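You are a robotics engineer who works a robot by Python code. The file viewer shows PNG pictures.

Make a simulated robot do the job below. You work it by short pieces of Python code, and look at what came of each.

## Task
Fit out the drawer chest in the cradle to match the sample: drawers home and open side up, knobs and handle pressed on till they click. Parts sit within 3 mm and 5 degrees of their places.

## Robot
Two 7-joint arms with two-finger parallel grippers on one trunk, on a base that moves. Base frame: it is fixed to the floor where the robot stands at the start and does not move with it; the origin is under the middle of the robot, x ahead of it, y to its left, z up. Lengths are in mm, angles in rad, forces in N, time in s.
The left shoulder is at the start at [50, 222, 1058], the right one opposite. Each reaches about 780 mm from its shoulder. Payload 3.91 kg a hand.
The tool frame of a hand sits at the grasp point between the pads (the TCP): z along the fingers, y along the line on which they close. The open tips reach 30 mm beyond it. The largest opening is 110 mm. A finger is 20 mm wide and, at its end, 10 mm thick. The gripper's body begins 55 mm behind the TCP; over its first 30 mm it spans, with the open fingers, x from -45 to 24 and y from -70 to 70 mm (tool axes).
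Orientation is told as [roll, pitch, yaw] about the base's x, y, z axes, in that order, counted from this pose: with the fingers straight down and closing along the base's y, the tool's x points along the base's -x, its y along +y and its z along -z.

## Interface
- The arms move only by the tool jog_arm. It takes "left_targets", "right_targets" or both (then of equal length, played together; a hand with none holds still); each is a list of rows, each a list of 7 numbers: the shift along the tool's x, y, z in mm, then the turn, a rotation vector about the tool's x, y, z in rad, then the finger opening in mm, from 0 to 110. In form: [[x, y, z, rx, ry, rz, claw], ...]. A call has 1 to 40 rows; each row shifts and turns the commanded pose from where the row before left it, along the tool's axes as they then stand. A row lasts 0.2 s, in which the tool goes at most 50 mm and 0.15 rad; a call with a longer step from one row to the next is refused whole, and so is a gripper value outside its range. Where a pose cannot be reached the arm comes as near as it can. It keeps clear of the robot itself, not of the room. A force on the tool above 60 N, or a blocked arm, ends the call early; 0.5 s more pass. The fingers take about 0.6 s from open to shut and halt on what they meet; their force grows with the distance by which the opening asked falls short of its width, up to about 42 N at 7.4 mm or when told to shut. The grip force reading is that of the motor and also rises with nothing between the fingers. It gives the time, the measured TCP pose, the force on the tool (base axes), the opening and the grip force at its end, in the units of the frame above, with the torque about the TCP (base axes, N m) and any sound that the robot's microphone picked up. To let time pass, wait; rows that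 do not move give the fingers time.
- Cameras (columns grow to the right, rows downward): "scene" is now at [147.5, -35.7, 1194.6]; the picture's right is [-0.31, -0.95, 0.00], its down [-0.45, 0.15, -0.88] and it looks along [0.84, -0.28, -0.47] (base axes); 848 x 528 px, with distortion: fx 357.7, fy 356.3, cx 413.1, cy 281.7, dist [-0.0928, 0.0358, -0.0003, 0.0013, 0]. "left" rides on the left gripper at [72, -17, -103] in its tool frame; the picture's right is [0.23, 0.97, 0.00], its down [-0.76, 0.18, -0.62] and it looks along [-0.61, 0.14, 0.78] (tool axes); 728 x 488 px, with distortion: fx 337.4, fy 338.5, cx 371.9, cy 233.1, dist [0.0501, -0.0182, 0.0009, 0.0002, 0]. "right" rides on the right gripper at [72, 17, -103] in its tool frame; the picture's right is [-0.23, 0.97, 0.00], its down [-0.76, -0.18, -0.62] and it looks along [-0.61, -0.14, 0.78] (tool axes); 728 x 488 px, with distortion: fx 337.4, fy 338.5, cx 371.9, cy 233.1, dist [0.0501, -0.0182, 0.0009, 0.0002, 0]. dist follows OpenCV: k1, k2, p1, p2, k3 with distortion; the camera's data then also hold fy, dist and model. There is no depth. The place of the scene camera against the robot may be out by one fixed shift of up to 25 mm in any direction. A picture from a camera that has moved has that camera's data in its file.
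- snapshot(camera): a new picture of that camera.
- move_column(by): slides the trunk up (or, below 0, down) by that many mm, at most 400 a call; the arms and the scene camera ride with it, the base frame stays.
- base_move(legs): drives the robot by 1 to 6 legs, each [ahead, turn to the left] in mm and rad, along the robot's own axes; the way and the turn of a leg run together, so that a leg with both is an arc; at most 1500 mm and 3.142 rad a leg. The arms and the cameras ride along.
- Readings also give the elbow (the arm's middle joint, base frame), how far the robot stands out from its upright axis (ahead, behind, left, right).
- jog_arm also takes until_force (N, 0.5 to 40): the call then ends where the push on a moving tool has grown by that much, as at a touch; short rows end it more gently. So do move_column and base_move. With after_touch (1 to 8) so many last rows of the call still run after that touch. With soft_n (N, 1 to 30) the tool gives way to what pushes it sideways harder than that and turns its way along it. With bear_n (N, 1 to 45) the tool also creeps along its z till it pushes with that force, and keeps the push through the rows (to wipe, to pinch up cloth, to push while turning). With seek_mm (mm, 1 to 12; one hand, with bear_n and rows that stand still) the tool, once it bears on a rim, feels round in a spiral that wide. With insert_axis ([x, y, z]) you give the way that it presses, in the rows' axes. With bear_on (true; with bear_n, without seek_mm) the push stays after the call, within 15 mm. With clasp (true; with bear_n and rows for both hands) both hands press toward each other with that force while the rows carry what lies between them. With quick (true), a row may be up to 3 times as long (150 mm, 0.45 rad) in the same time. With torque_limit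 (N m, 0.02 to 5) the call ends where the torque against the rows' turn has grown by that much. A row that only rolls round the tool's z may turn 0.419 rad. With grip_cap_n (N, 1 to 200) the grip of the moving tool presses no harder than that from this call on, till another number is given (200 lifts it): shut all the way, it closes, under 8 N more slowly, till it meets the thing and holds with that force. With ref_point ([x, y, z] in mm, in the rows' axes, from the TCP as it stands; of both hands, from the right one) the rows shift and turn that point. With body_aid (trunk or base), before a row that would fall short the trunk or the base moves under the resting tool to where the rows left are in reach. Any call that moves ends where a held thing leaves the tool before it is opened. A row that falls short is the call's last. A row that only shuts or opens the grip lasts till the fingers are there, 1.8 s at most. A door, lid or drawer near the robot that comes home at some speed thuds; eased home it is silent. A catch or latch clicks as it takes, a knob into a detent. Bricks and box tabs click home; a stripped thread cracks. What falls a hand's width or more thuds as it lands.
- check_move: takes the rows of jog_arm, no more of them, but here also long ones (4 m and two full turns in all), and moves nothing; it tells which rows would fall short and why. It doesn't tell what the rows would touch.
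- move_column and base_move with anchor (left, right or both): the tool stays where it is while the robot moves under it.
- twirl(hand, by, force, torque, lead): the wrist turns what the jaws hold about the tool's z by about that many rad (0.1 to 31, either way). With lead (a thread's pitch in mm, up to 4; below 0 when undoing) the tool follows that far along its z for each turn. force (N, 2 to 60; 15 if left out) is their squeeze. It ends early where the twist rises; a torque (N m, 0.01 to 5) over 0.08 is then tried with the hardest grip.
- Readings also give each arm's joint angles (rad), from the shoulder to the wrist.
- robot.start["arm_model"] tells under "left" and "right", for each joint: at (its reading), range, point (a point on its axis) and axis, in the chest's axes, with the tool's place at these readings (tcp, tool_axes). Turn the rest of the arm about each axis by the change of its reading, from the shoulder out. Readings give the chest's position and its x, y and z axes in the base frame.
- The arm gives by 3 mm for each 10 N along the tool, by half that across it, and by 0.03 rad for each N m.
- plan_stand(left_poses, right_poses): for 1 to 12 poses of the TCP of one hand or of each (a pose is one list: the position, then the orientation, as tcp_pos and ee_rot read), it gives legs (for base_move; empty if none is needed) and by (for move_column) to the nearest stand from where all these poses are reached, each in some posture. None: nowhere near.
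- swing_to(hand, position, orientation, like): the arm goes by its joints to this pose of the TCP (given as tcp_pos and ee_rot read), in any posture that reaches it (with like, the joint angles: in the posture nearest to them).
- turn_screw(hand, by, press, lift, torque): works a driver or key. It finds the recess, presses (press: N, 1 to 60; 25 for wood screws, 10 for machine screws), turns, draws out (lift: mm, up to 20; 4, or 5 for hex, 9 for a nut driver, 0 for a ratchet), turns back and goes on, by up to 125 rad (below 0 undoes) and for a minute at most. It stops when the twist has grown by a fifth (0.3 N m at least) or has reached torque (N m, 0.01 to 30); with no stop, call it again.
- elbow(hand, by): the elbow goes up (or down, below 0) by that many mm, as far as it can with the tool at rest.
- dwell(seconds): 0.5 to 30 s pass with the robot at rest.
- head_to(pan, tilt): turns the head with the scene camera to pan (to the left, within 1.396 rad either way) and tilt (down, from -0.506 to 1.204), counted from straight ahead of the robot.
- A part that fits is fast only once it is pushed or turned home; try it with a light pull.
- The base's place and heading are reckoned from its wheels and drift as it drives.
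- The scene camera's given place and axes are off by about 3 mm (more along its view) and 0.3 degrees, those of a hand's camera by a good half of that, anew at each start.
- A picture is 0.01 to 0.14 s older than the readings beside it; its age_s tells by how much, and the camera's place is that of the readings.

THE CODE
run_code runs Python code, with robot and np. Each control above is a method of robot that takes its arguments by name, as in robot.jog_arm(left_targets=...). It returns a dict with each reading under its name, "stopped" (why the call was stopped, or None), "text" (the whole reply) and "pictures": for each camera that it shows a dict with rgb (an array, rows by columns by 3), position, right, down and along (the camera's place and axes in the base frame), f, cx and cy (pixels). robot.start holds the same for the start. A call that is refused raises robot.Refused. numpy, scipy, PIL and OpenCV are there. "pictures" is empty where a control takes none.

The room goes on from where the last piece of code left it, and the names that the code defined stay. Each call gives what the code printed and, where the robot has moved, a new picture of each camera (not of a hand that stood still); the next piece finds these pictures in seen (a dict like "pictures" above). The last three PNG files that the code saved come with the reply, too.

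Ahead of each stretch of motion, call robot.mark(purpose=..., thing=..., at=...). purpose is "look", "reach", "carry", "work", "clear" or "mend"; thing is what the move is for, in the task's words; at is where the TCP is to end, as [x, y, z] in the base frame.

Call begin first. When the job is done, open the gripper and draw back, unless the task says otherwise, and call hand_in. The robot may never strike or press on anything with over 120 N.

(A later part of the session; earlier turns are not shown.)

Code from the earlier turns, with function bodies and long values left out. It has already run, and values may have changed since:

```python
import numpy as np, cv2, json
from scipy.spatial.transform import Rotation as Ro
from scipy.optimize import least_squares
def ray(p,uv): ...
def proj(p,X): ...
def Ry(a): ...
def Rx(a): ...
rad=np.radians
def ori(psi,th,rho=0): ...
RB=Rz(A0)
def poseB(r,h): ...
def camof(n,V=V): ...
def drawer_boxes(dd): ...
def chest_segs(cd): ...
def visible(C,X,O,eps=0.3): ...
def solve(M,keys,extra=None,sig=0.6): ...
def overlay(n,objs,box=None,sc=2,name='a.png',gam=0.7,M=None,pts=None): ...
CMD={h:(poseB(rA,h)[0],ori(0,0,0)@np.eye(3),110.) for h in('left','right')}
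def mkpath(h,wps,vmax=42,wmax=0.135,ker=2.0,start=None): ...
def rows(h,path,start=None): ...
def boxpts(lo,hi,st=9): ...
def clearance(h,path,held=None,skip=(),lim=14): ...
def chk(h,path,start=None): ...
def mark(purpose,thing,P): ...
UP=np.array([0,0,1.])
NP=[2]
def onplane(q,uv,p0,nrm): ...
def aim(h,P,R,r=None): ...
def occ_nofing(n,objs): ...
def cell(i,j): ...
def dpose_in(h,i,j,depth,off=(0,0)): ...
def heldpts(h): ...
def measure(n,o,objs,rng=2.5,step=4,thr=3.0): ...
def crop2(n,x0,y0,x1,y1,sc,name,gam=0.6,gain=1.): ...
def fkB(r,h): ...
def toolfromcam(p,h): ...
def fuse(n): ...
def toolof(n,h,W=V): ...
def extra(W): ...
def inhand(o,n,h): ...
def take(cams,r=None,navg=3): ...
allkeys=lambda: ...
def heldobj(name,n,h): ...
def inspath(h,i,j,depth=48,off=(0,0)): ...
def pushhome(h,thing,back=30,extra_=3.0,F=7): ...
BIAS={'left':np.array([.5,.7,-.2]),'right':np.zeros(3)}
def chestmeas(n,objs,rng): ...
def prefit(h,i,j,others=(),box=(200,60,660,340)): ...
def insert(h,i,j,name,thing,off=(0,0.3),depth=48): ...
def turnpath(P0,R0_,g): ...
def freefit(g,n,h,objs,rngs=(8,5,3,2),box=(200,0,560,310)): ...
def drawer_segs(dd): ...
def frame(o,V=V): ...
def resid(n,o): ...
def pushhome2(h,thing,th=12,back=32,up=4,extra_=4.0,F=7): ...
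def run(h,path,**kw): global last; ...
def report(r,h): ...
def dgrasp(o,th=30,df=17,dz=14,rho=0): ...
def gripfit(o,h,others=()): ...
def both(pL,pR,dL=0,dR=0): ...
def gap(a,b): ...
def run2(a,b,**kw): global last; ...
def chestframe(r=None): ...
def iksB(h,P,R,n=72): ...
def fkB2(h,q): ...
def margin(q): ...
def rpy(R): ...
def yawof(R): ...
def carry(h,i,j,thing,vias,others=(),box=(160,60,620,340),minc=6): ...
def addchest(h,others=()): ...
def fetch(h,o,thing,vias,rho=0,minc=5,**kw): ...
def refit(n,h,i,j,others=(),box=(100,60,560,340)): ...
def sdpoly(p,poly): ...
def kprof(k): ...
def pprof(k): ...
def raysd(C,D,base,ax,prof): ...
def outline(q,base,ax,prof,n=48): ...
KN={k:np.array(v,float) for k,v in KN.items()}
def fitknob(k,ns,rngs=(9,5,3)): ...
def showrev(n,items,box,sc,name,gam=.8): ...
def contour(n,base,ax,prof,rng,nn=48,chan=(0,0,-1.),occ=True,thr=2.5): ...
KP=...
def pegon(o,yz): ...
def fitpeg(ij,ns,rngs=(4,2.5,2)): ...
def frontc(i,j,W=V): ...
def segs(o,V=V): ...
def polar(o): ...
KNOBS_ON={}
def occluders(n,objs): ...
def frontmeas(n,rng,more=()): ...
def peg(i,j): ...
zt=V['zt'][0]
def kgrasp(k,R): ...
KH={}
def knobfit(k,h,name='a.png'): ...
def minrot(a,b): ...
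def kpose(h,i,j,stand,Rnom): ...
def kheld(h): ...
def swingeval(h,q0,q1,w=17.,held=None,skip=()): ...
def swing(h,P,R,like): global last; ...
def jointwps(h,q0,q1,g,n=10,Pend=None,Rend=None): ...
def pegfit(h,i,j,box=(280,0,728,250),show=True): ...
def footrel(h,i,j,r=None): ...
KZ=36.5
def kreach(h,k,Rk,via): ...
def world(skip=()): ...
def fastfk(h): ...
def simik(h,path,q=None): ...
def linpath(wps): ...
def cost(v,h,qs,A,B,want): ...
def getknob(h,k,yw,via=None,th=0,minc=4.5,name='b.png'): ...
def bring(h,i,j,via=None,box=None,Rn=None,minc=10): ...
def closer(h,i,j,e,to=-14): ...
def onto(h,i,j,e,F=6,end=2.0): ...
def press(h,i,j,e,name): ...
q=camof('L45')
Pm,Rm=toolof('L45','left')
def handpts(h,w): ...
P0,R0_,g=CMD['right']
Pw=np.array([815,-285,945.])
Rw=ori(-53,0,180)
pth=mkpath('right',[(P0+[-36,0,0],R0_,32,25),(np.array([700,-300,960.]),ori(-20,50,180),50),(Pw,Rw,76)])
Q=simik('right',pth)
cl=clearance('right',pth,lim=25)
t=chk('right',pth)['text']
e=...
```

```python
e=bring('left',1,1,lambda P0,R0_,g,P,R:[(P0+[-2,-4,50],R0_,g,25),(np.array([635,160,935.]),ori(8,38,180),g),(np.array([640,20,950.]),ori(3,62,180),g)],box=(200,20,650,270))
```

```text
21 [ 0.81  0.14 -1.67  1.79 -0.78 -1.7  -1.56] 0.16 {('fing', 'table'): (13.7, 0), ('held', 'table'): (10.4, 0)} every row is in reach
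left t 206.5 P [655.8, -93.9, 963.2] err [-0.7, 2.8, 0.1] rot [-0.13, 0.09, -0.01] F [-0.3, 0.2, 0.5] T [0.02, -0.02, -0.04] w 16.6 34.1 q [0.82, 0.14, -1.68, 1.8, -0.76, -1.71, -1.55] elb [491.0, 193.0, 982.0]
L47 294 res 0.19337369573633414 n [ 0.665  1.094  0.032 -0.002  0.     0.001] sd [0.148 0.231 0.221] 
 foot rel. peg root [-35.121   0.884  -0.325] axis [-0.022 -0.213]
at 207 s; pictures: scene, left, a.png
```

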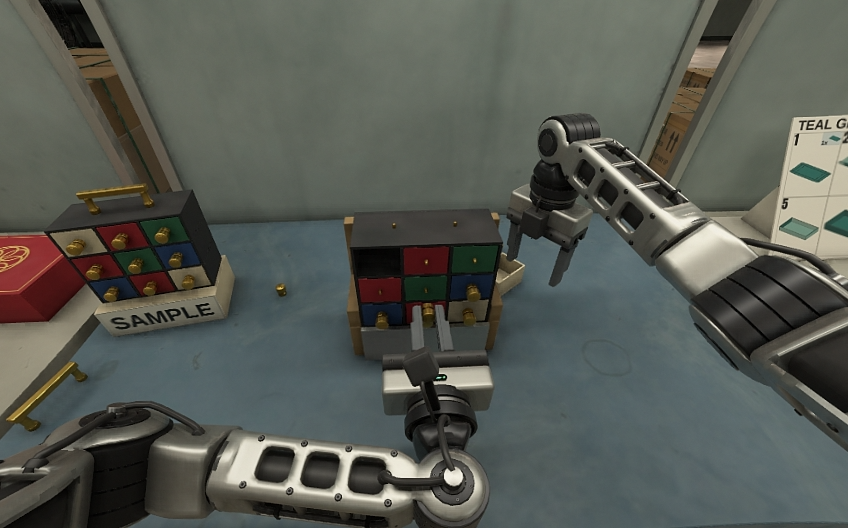

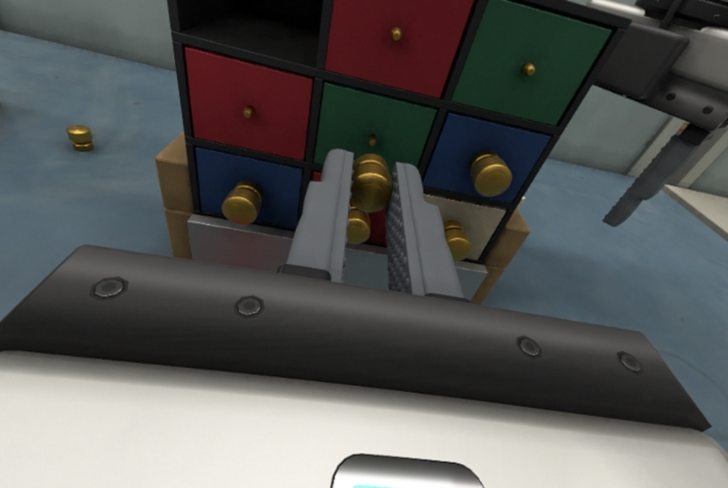

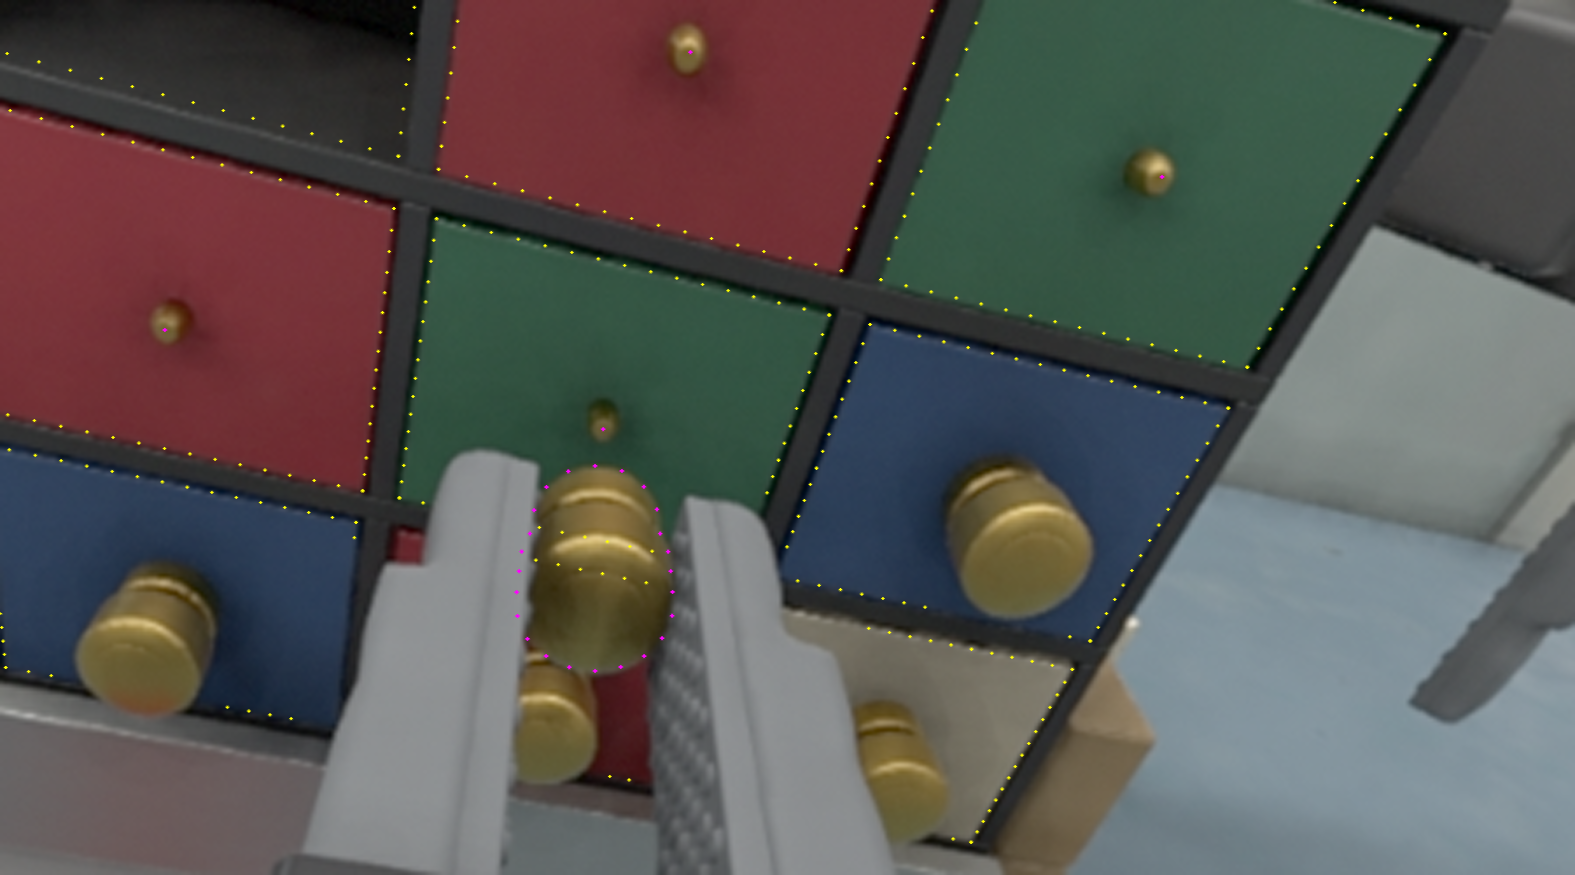

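```python
ok=press('left',1,1,np.array([e[0],.6,-.7]),'k7');print(ok)
if ok:
    fitknob('k5',['L45'],(8,5,3));print(KN['k5'])
    BIAS['left']=np.array([-.3,1.7,-2.])
    nk5=getknob('left','k5',20,lambda P0,R0_,Pk:[(P0+[-34,0,0],R0_,32,25),(np.array([640,60,950.]),ori(4,55,180),34),(Pk+[0,-25,58],ori(20,0,180),34)])
    BIAS['left']=np.array([-.5,2.3,0.])
    e=bring('left',0,1,lambda P0,R0_,g,P,R:[(P0+[-2,-4,48],R0_,g,25),(np.array([645,170,935.]),ori(8,35,180),g),(np.array([642,50,950.]),ori(3,60,180),g)],box=(250,20,700,270))
```

```text
left t 209.3 P [689.7, -94.9, 962.4] err [-5.4, 2.7, -1.4] rot [-0.16, 0.21, 0.16] F [-6.9, 1.6, -0.7] T [-0.05, 0.05, 0.04] w 16.6 33.8 q [0.87, 0.14, -1.65, 1.71, -0.7, -1.62, -1.51] elb [501.0, 193.0, 992.0]
    heard: snap
foot [-2.316 -0.168 -0.814]
False
at 209 s; pictures: scene, left
```

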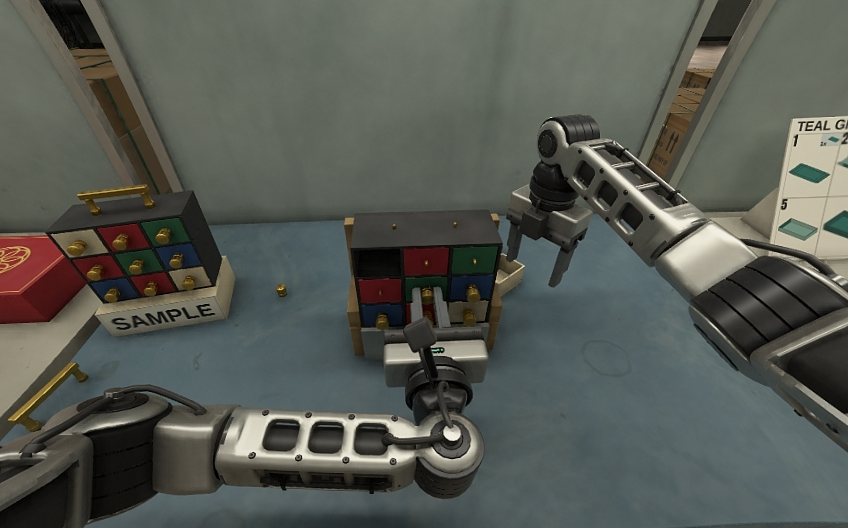

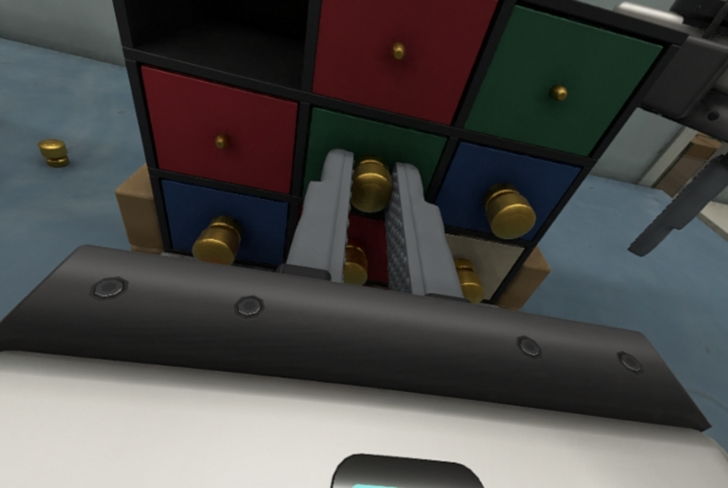

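```python
e=pegfit('left',1,1,show=False);n='L%d'%NP[0]
def seatfit(n,ij,rngs=(4,2.5,2),chan=None):
    """gap between a mounted knob's foot and the front, from its outline"""
    q=camof(n);b,ax=peg(*ij);d=0.
    for rng in rngs:
        U=contour(n,b+ax*d,ax,kprof(KP),rng,64,chan=chan,thr=2.)
        if len(U)<12:return None
        D=ray(q,U);so=least_squares(lambda v:raysd(q['position'],D,b+ax*(v[0]-10),ax,kprof(KP)),[d+10],loss='soft_l1',f_scale=.25,diff_step=1e-3);d=so.x[0]-10
    return round(d,2),round(float(np.median(np.abs(so.fun))),2),len(U)
for ij in[(1,1),(2,1),(0,0)]:print(ij,seatfit(n,ij))
print('first',seatfit('L35',(0,0)))
showrev(n,[(*peg(*ij),kprof(KP)) for ij in[(1,1),(2,1),(0,0)]],(180,130,550,280),4.5,'a.png',.6)
```

```text
L48 285 res 0.2625046640399969 n [ 1.482  0.853  0.273 -0.002 -0.    -0.001] sd [0.118 0.17  0.165] 
 foot rel. peg root [-0.569 -0.217  0.074] axis [-0.156 -0.133]
(1, 1) (np.float64(1.12), 0.16, 27)
(2, 1) (np.float64(1.12), 0.08, 62)
(0, 0) (np.float64(0.85), 0.27, 46)
first (np.float64(0.69), 0.05, 31)
at 209 s; pictures: a.png
```

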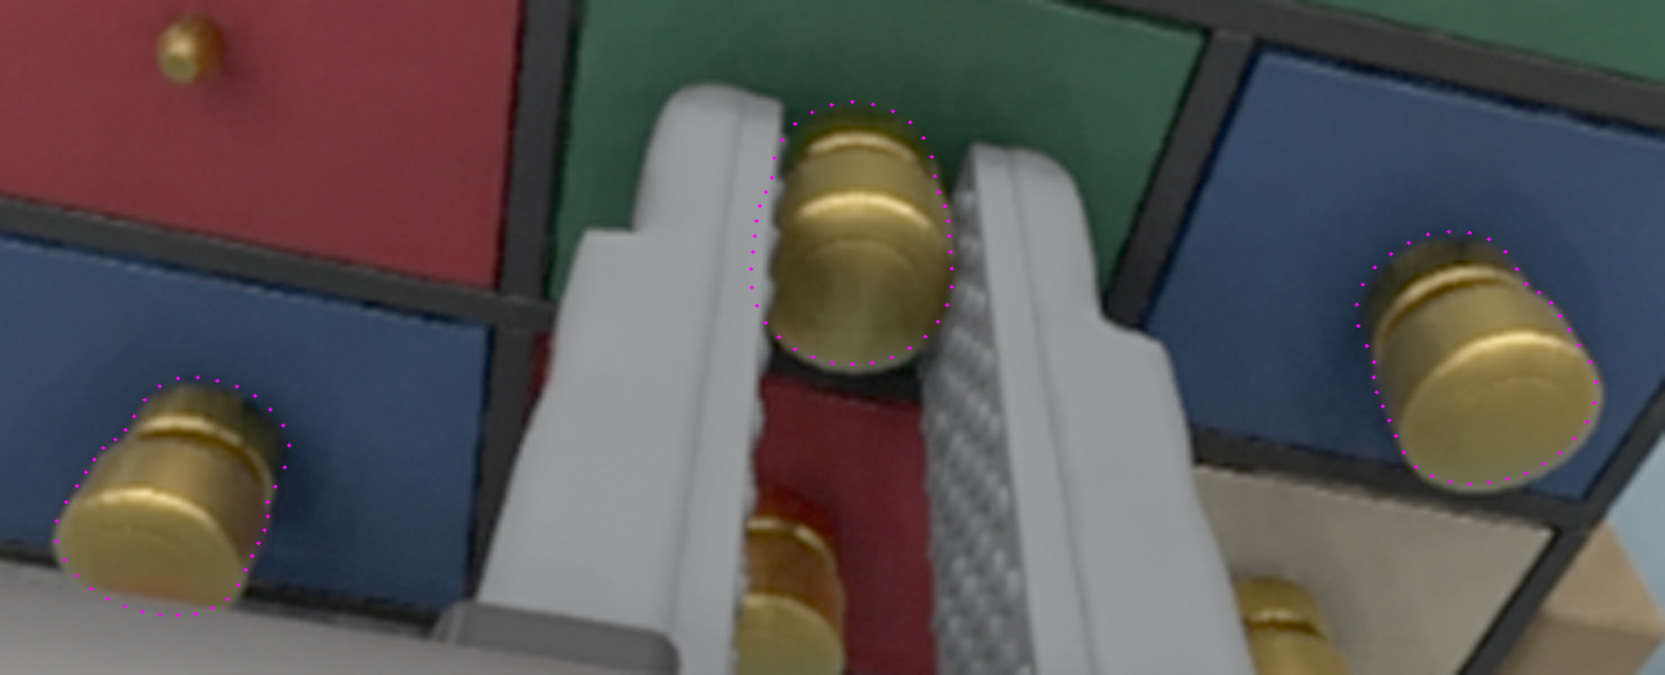

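```python
def press(h,i,j,e,name):
    mark('work','knob',CMD[h][0]+[-e[0],0,0]);r=onto(h,i,j,e,F=14,end=3.8)
    ok='snap' in r['text'] and footrel(h,i,j)[0]>-3
    if ok: letgo(h,i,j,name)
    return ok
def letgo(h,i,j,name):
    P0,R0_,g=CMD[h];mark('clear','knob',P0+[-34,0,0]);r=run(h,[(P0-[1.5,0,0],R0_,32.)]);KNOBS_ON[(i,j)]=name
letgo('left',1,1,'k7')
fitknob('k5',['L45'],(8,5,3));print(KN['k5'])
BIAS['left']=np.array([-.3,1.7,-2.])
nk5=getknob('left','k5',20,lambda P0,R0_,Pk:[(P0+[-34,0,0],R0_,32,25),(np.array([640,60,950.]),ori(4,55,180),34),(Pk+[0,-25,58],ori(20,0,180),34)])
BIAS['left']=np.array([-.5,2.3,0.])
e=bring('left',0,1,lambda P0,R0_,g,P,R:[(P0+[-2,-4,48],R0_,g,25),(np.array([645,170,935.]),ori(8,35,180),g),(np.array([642,50,950.]),ori(3,60,180),g)],box=(250,20,700,270))
```

```text
left t 210.0 P [693.7, -95.9, 964.4] err [0.1, 1.6, 0.6] rot [-0.18, 0.32, -0.31] F [-0.9, -0.7, 0.3] T [0.01, 0.01, 0.0] w 31.4 0.2 q [0.87, 0.14, -1.65, 1.71, -0.7, -1.61, -1.51] elb [503.0, 195.0, 997.0]
[615.071 383.807]
20 [ 0.74  1.31 -1.04  1.66  1.34 -1.32 -2.46] 0.16 {('fing', 'chest'): (8.0, 0), ('fing', 'on11'): (4.1, 0), ('fing', 'table'): (8.5, 18)} every row is in reach
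left t 214.7 P [614.0, 384.3, 858.1] err [-1.4, 2.2, -1.6] rot [-0.21, 0.23, -0.31] F [-0.0, 0.1, -0.5] T [-0.01, -0.0, 0.0] w 16.3 38.5 q [0.74, 1.31, -1.04, 1.66, 1.35, -1.31, -2.48] elb [348.0, 455.0, 1124.0]
L49 35 knob foot in hand [ 0.569  0.134 36.824] axis [-0.005  0.002 -1.   ] res 0.1028669305783314
19 [ 0.78  0.35 -1.65  1.97 -0.82 -1.65 -1.55] 0.18 {('fing', 'table'): (14.8, 0), ('held', 'table'): (7.9, 0)} every row is in reach
left t 218.9 P [652.7, -32.1, 962.4] err [-0.4, 2.6, -1.7] rot [-0.49, 0.4, -0.12] F [-0.4, 0.3, -0.5] T [-0.01, 0.01, -0.02] w 16.3 38.9 q [0.77, 0.36, -1.64, 1.99, -0.82, -1.64, -1.55] elb [472.0, 257.0, 984.0]
L50 314 res 0.30702727955644193 n [ 0.152  1.194  0.298 -0.001 -0.     0.   ] sd [0.221 0.228 0.236] 
 foot rel. peg root [-36.292   0.407  -0.941] axis [0.206 0.008]
at 219 s; pictures: scene, left, b.png, a.png
```

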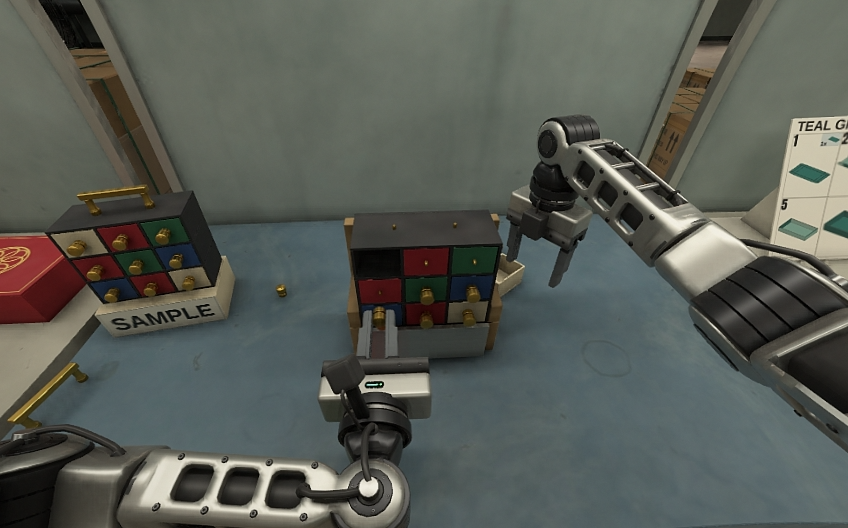

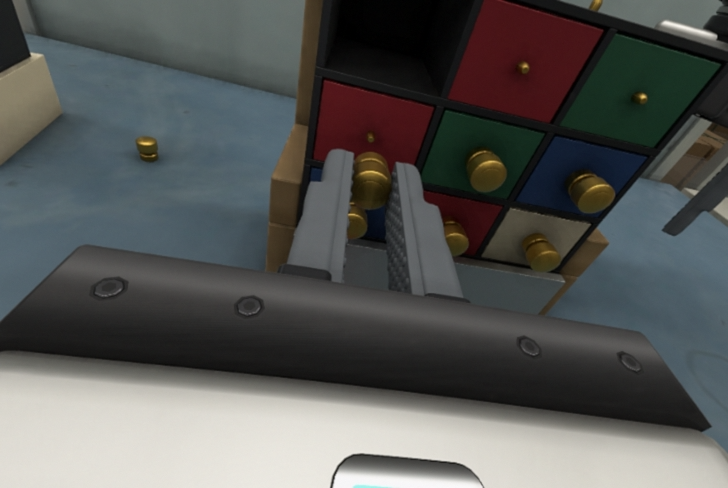

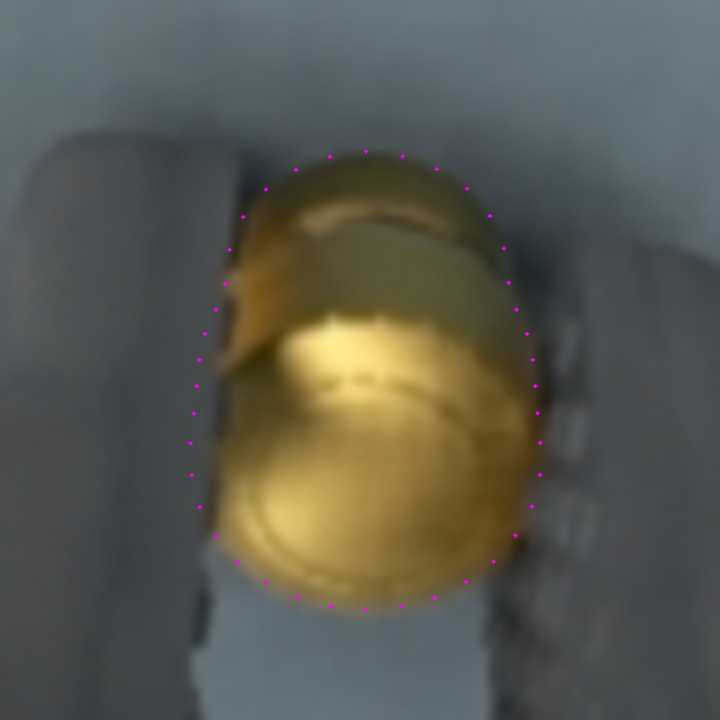

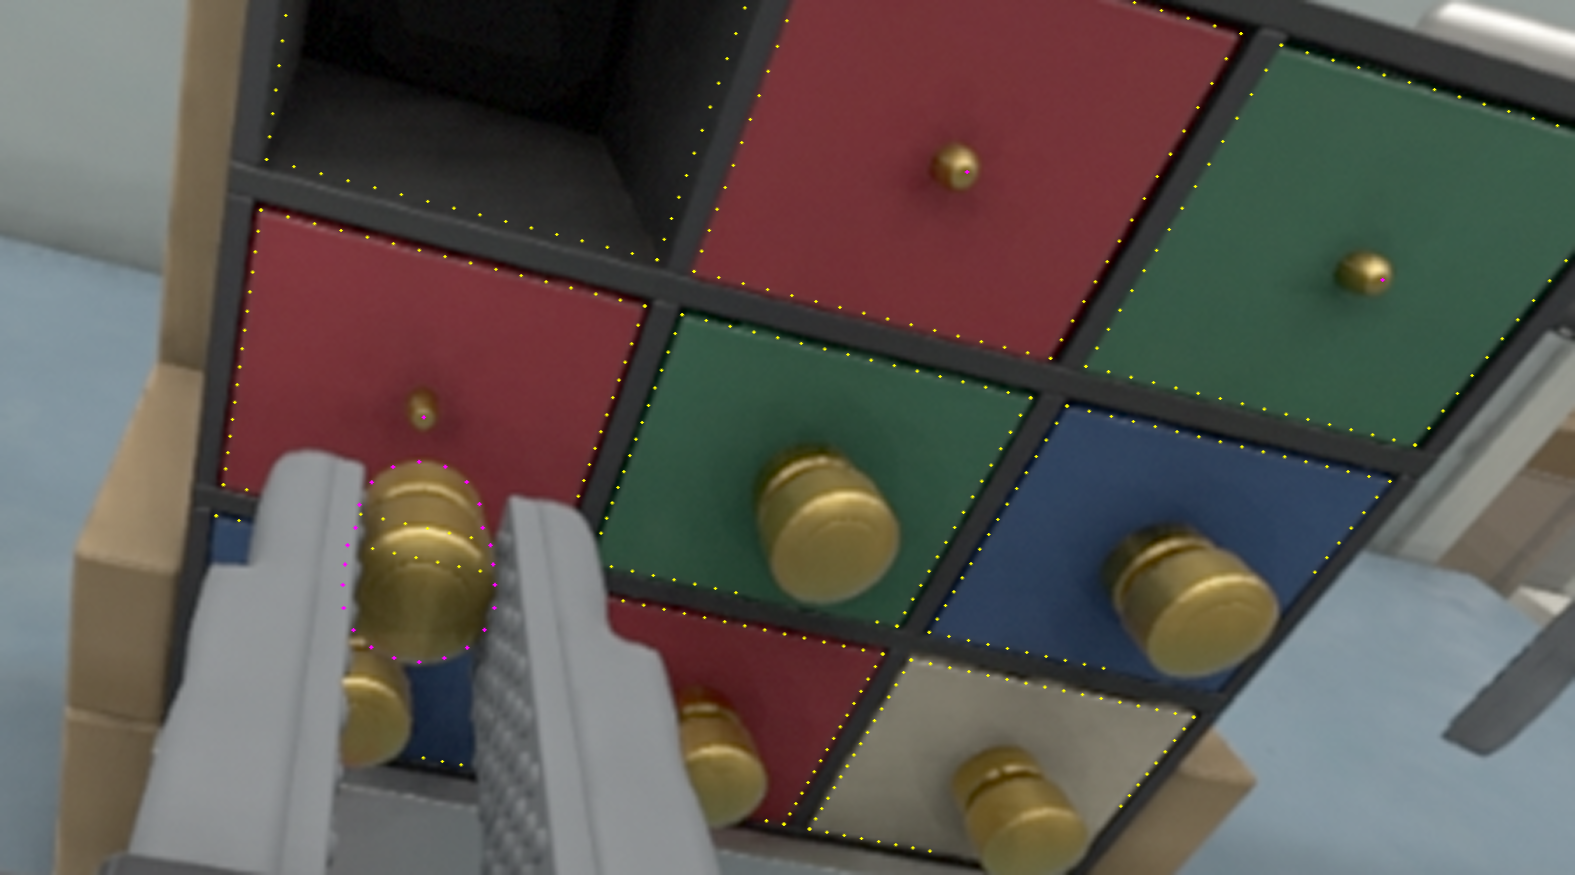

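```python
ok=press('left',0,1,np.array([e[0],.3,-.9]),'k5');print(ok)
def kgrasp(k,R): return np.r_[KN[k],zt+KZ-30]-30*R[:,2] if abs(R[2,2])>.999 else np.r_[KN[k],zt+16]-24*R[:,2]
P0,R0_,g=CMD['left']
for yw,th,roll in((0,20,0),(-15,20,0),(-15,25,-45),(-15,25,45),(-15,25,90),(-15,25,-90)):
    Rk=ori(yw,th,180);Pk=kgrasp('k4',Rk)
    p1=mkpath('left',[(P0+[-34,0,0],R0_,32,25),(np.array([680,110,950.]),ori(-5,60,180),34),(Pk+[-15,0,55],Rk,34),(Pk+[0,0,28],Rk,34,25),(Pk,Rk,32,16)])
    KH['left']=(Rk.T@(np.r_[KN['k4'],zt]-Pk),Rk.T@UP)
    Rn=Rx(rad(roll))@Ry(-np.pi/2)@Rk;Pp,Rp=kpose('left',2,2,36,Rn)
    p2=mkpath('left',[(Pk+[-8,0,45],Rk,8,25),(np.array([660,70,975.]),Ro.from_matrix([Rk,Rp]).mean().as_matrix(),8),(Pp+[-26,0,2],Rp,8),(Pp,Rp,8,14)],start=p1[-1])
    Q=simik('left',p1+p2);full=(p1+p2)[1::2]+[p2[-1],(Pp+[40,0,0],Rp,8)]
    print(yw,th,roll,len(p1),len(p2),np.round(Q[len(p1)-1],2),np.round(Q[-1],2),np.round(fkB2('left',Q[-1])[2][[3,5]]).tolist(),round(min(margin(q) for q in Q),2),chk('left',full)['text'][:100])
```

```text
left t 221.7 P [688.5, -33.0, 963.3] err [-4.8, 2.3, -1.7] rot [-0.41, 0.31, -0.12] F [-4.6, 1.5, -0.4] T [-0.04, -0.0, 0.08] w 16.3 38.5 q [0.81, 0.36, -1.59, 1.89, -0.76, -1.55, -1.52] elb [479.0, 257.0, 991.0]
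    heard: snap
foot [-0.193 -0.451 -1.001]
left t 222.4 P [691.5, -33.7, 963.1] err [-0.2, 1.6, -1.9] rot [-0.48, 0.4, -0.12] F [0.1, -0.6, 0.0] T [0.01, 0.0, -0.04] w 32.4 0.0 q [0.81, 0.36, -1.59, 1.89, -0.76, -1.55, -1.52] elb [482.0, 253.0, 993.0]
True
0 20 0 16 18 [ 1.22  0.39 -1.38  0.82  1.14 -1.07 -2.66] [ 0.97 -0.11 -1.89  1.51 -0.91 -1.84 -1.42] [[516.0, 120.0, 1017.0], [472.0, -155.0, 940.0]] 0.11 every row is in reach
-15 20 0 16 18 [ 1.25  0.42 -1.44  0.79  1.32 -1.01 -3.  ] [ 0.98 -0.05 -1.89  1.59 -0.92 -1.77 -1.67] [[520.0, 139.0, 1018.0], [472.0, -136.0, 942.0]] -0.0 every row is in reach
-15 25 -45 15 19 [ 1.23  0.49 -1.47  0.93  1.27 -0.92 -2.92] [ 0.74 -0.22 -1.65  1.28 -1.17 -1.83 -1.  ] [[469.0, 86.0, 977.0], [479.0, -200.0, 934.0]] 0.08 every row is in reach
-15 25 45 15 19 [ 1.23  0.49 -1.47  0.93  1.27 -0.92 -2.92] [ 1.18  0.11 -2.    1.83 -0.75 -1.58 -2.33] [[549.0, 186.0, 1067.0], [480.0, -76.0, 967.0]] 0.08 every row is in reach
-15 25 90 15 22 [ 1.23  0.49 -1.47  0.93  1.27 -0.92 -2.92] [ 1.52  0.07 -2.08  2.01 -0.18 -1.54 -2.94] [[575.0, 174.0, 1164.0], [480.0, -67.0, 1036.0]] 0.05 every row is in reach
-15 25 -90 15 22 [ 1.23  0.49 -1.47  0.93  1.27 -0.92 -2.92] [ 0.66 -0.37 -1.44  1.23 -1.11 -1.9  -0.38] [[446.0, 45.0, 978.0], [479.0, -242.0, 989.0]] 0.03 left hand would fall short: row 19, 20 (row 19: the arm would meet the robot's body; short by 4.0 mm
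at 222 s; pictures: scene, left
```

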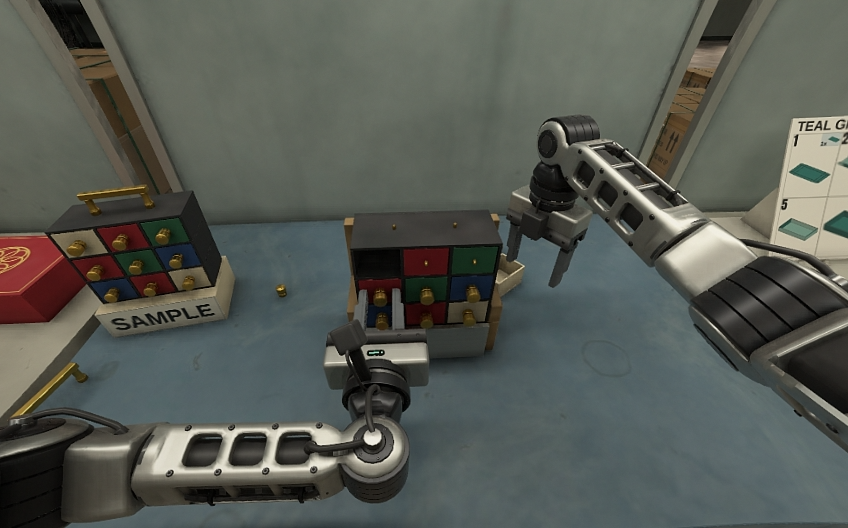

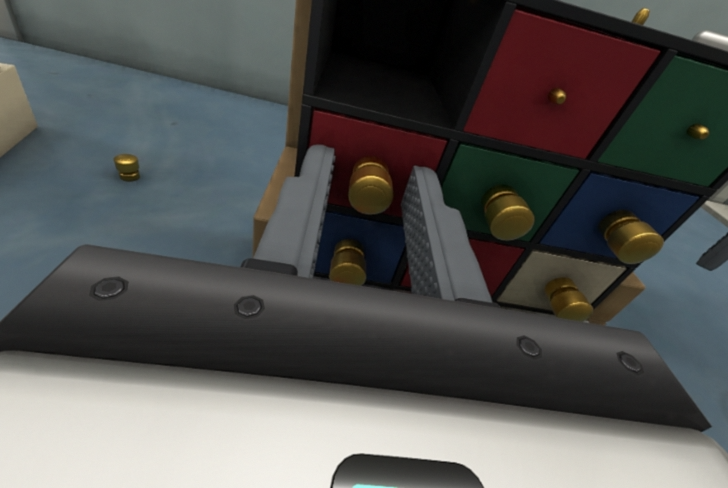

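```python
BIAS['left']=np.array([0.3,1.8,-1.5])
nk4=getknob('left','k4',0,lambda P0,R0_,Pk:[(P0+[-34,0,0],R0_,32,25),(np.array([680,115,950.]),ori(0,60,180),34),(Pk+[-15,0,55],ori(0,20,180),34)],th=20)
Rk=CMD['left'][1];Rn=Rx(rad(18))@Ry(-np.pi/2)@Rk;BIAS['left']=np.array([-.5,2.3,-.6])
e=bring('left',2,2,lambda P0,R0_,g,P,R:[(P0+[-8,0,45],R0_,g,25),(np.array([665,80,975.]),Ro.from_matrix([R0_,R]).mean().as_matrix(),g),(P+[-26,70,0],Ro.from_matrix([R0_,R]).mean([.15,.85]).as_matrix(),g)],box=(100,40,550,290),Rn=Rn)
```

```text
17 [ 1.2   0.39 -1.32  0.83  1.09 -1.1  -2.67] 0.26 {('fing', 'chest'): (10.1, 0), ('fing', 'on01'): (4.5, 0), ('fing', 'table'): (8.4, 15)} every row is in reach
left t 226.4 P [872.5, 168.2, 858.0] err [-1.8, 1.7, -3.3] rot [-0.05, 0.23, -0.28] F [0.5, 0.1, 0.1] T [0.02, -0.04, -0.01] w 16.7 35.3 q [1.19, 0.38, -1.3, 0.81, 1.08, -1.1, -2.69] elb [543.0, 265.0, 1085.0]
L51 35 knob foot in hand [-4.138 -0.534 38.236] axis [ 0.338  0.002 -0.941] res 0.4191000320216811
19 [ 0.98 -0.04 -1.88  1.59 -0.92 -1.74 -1.73] 0.18 {('fing', 'table'): (14.6, 0), ('held', 'table'): (8.9, 0)} every row is in reach
left t 230.7 P [651.6, -153.3, 1005.1] err [-0.7, 2.2, 0.5] rot [-0.46, 0.38, -0.06] F [0.8, -0.8, 0.0] T [-0.02, 0.02, -0.01] w 16.7 34.8 q [0.87, 0.0, -1.77, 1.61, -1.03, -1.65, -1.79] elb [503.0, 154.0, 993.0]
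L52 126 res 0.24257060992961815 n [ 0.077  1.648  0.356 -0.    -0.001 -0.   ] sd [0.256 0.285 0.275] 
 foot rel. peg root [-35.953   1.671   0.466] axis [0.124 0.054]
at 231 s; pictures: scene, left, b.png, a.png
```

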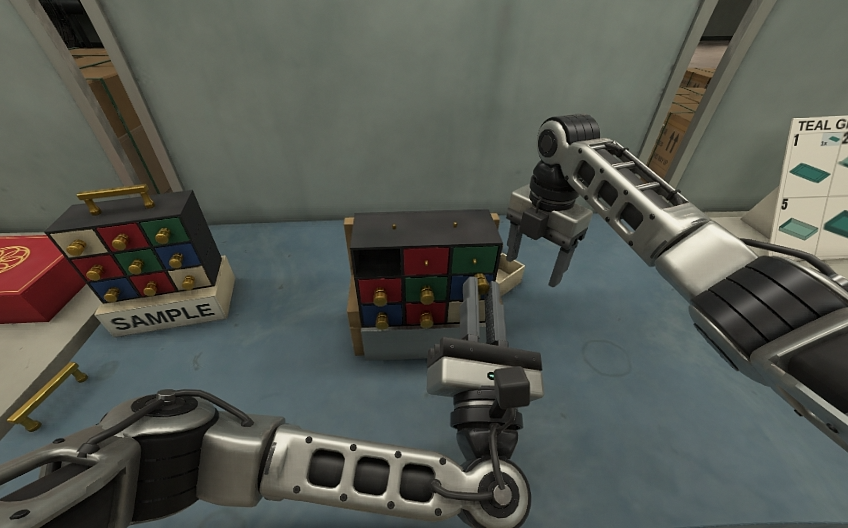

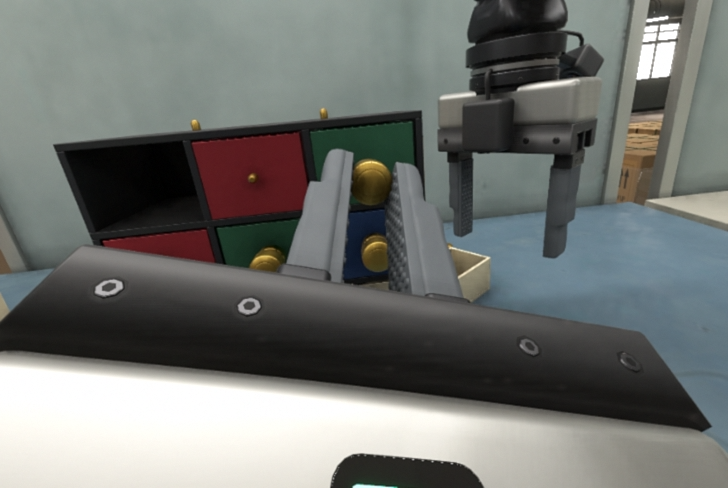

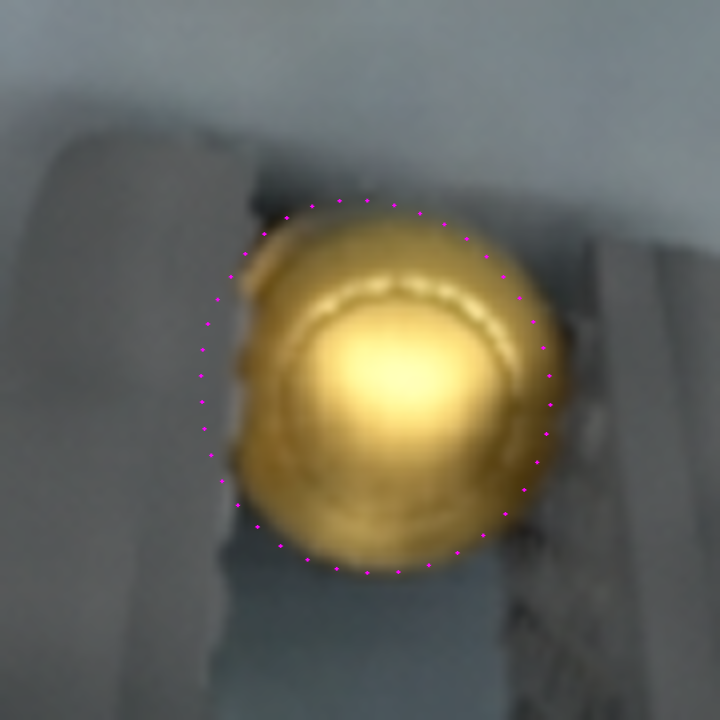

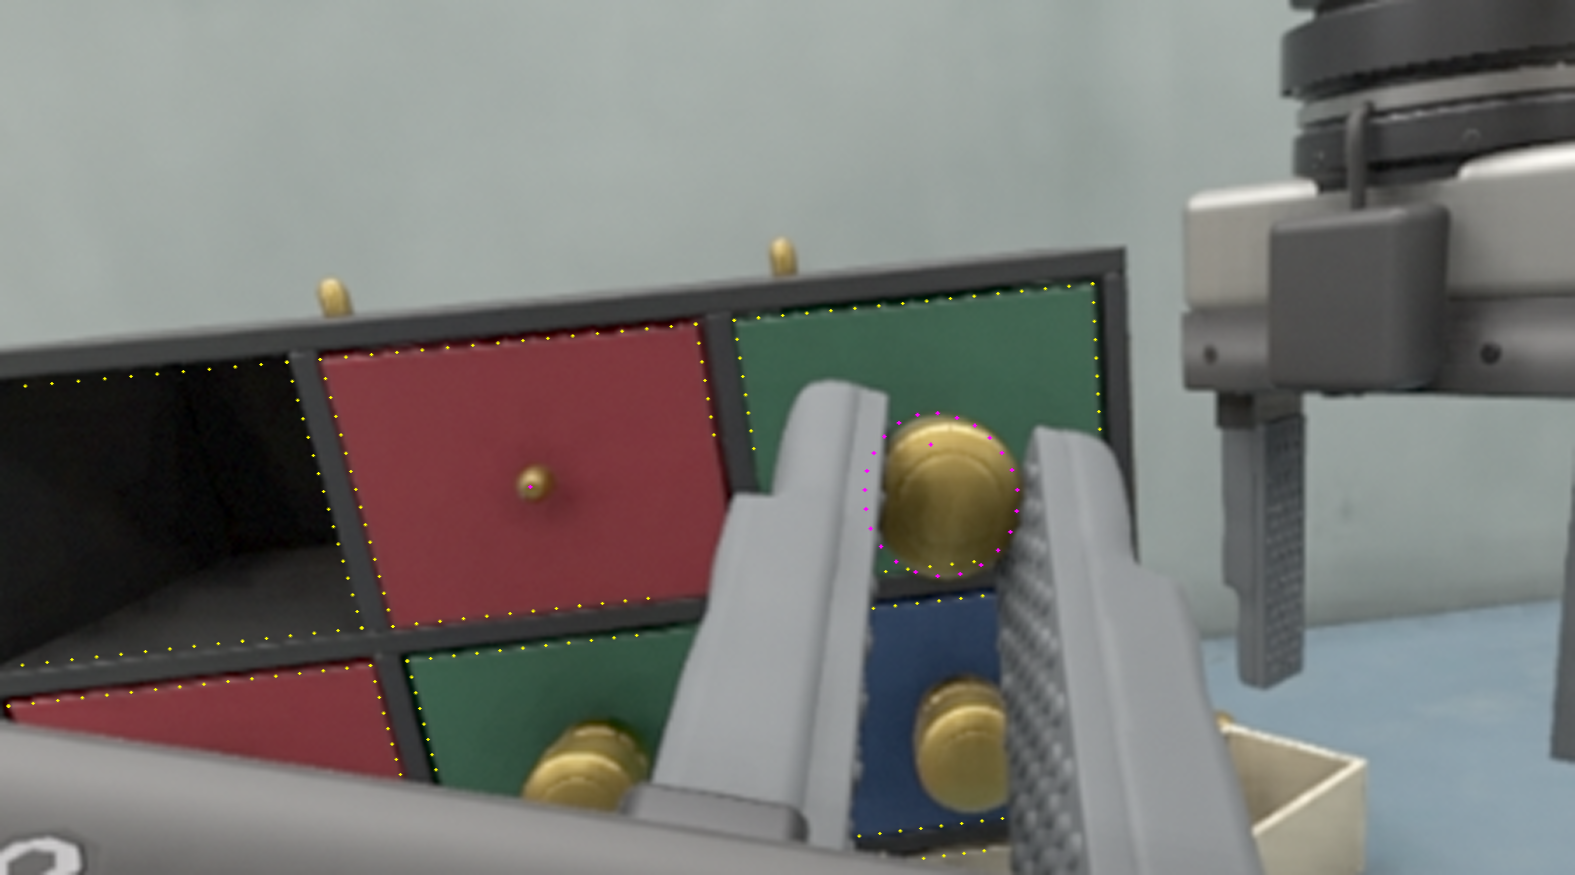

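```python
import inspect
n='L52';h='left';Pm,Rm=toolof(n,h);p,a=KH[h];q=camof(n)
v=np.r_[p]
for rng in (4,3,2):
    U=contour(n,Pm+Rm@v,Rm@a,kprof(KP),rng,72,occ=False);D=ray(q,U)
    so=least_squares(lambda w:np.r_[raysd(q['position'],D,Pm+Rm@w,Rm@a,kprof(KP)),(w[0]-p[0])*.8,(w[2]-p[2])*.8],v,loss='soft_l1',f_scale=.2,diff_step=1e-3);v=so.x
    print(len(U),v,np.median(np.abs(so.fun)))
u=proj(q,Pm+Rm@v-0*Rm@a).astype(int)
showrev(n,[(Pm+Rm@v,Rm@a,kprof(KP))],(u[0]-55,u[1]-45,u[0]+55,u[1]+65),8,'a.png')
```

```text
61 [-4.014  0.366 38.627] 0.52113867406967
58 [-3.36   0.433 38.251] 0.22108214752296185
56 [-3.291  0.418 38.297] 0.19340185322695724
at 231 s; pictures: a.png
```

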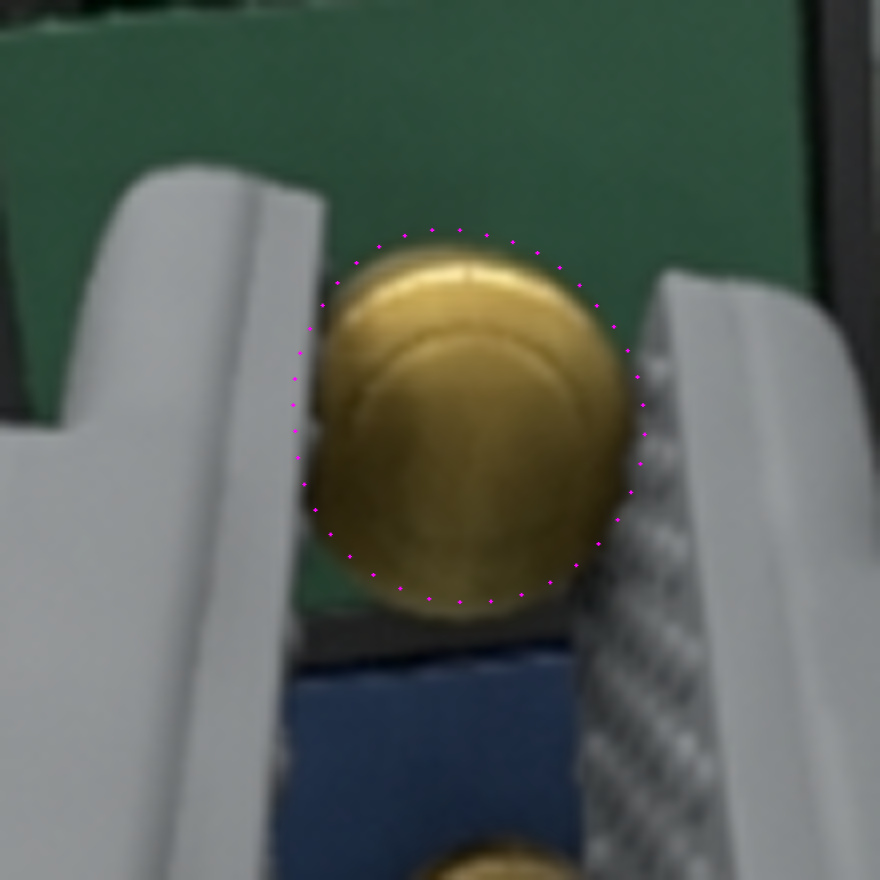

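```python
KH['left']=(np.array([-4.14,0.05,38.24]),KH['left'][1])
Pm,Rm=toolof('L52','left');e=cell(2,2)[1].T@(Pm+Rm@KH['left'][0]-peg(2,2)[0]);print(e)
ok=press('left',2,2,np.array([e[0],e[1]-.1,0.0]),'k4');print(ok)
```

```text
[-35.951   1.115   0.289]
left t 233.5 P [687.5, -155.2, 1004.8] err [-4.5, 1.6, 0.2] rot [-0.6, 0.27, 0.07] F [-7.1, 2.5, -1.7] T [-0.02, -0.05, 0.12] w 16.7 36.1 q [0.9, -0.01, -1.72, 1.5, -1.0, -1.56, -1.72] elb [509.0, 148.0, 1002.0]
    heard: snap
foot [-0.253 -2.192  0.429]
left t 234.3 P [690.3, -153.7, 1003.6] err [-0.2, 3.0, -1.0] rot [-0.56, 0.23, -0.05] F [-0.0, -0.3, -0.1] T [-0.04, -0.01, -0.01] w 31.9 0.1 q [0.9, -0.0, -1.72, 1.5, -1.0, -1.56, -1.72] elb [503.0, 149.0, 1002.0]
True
at 234 s; pictures: scene, left
```

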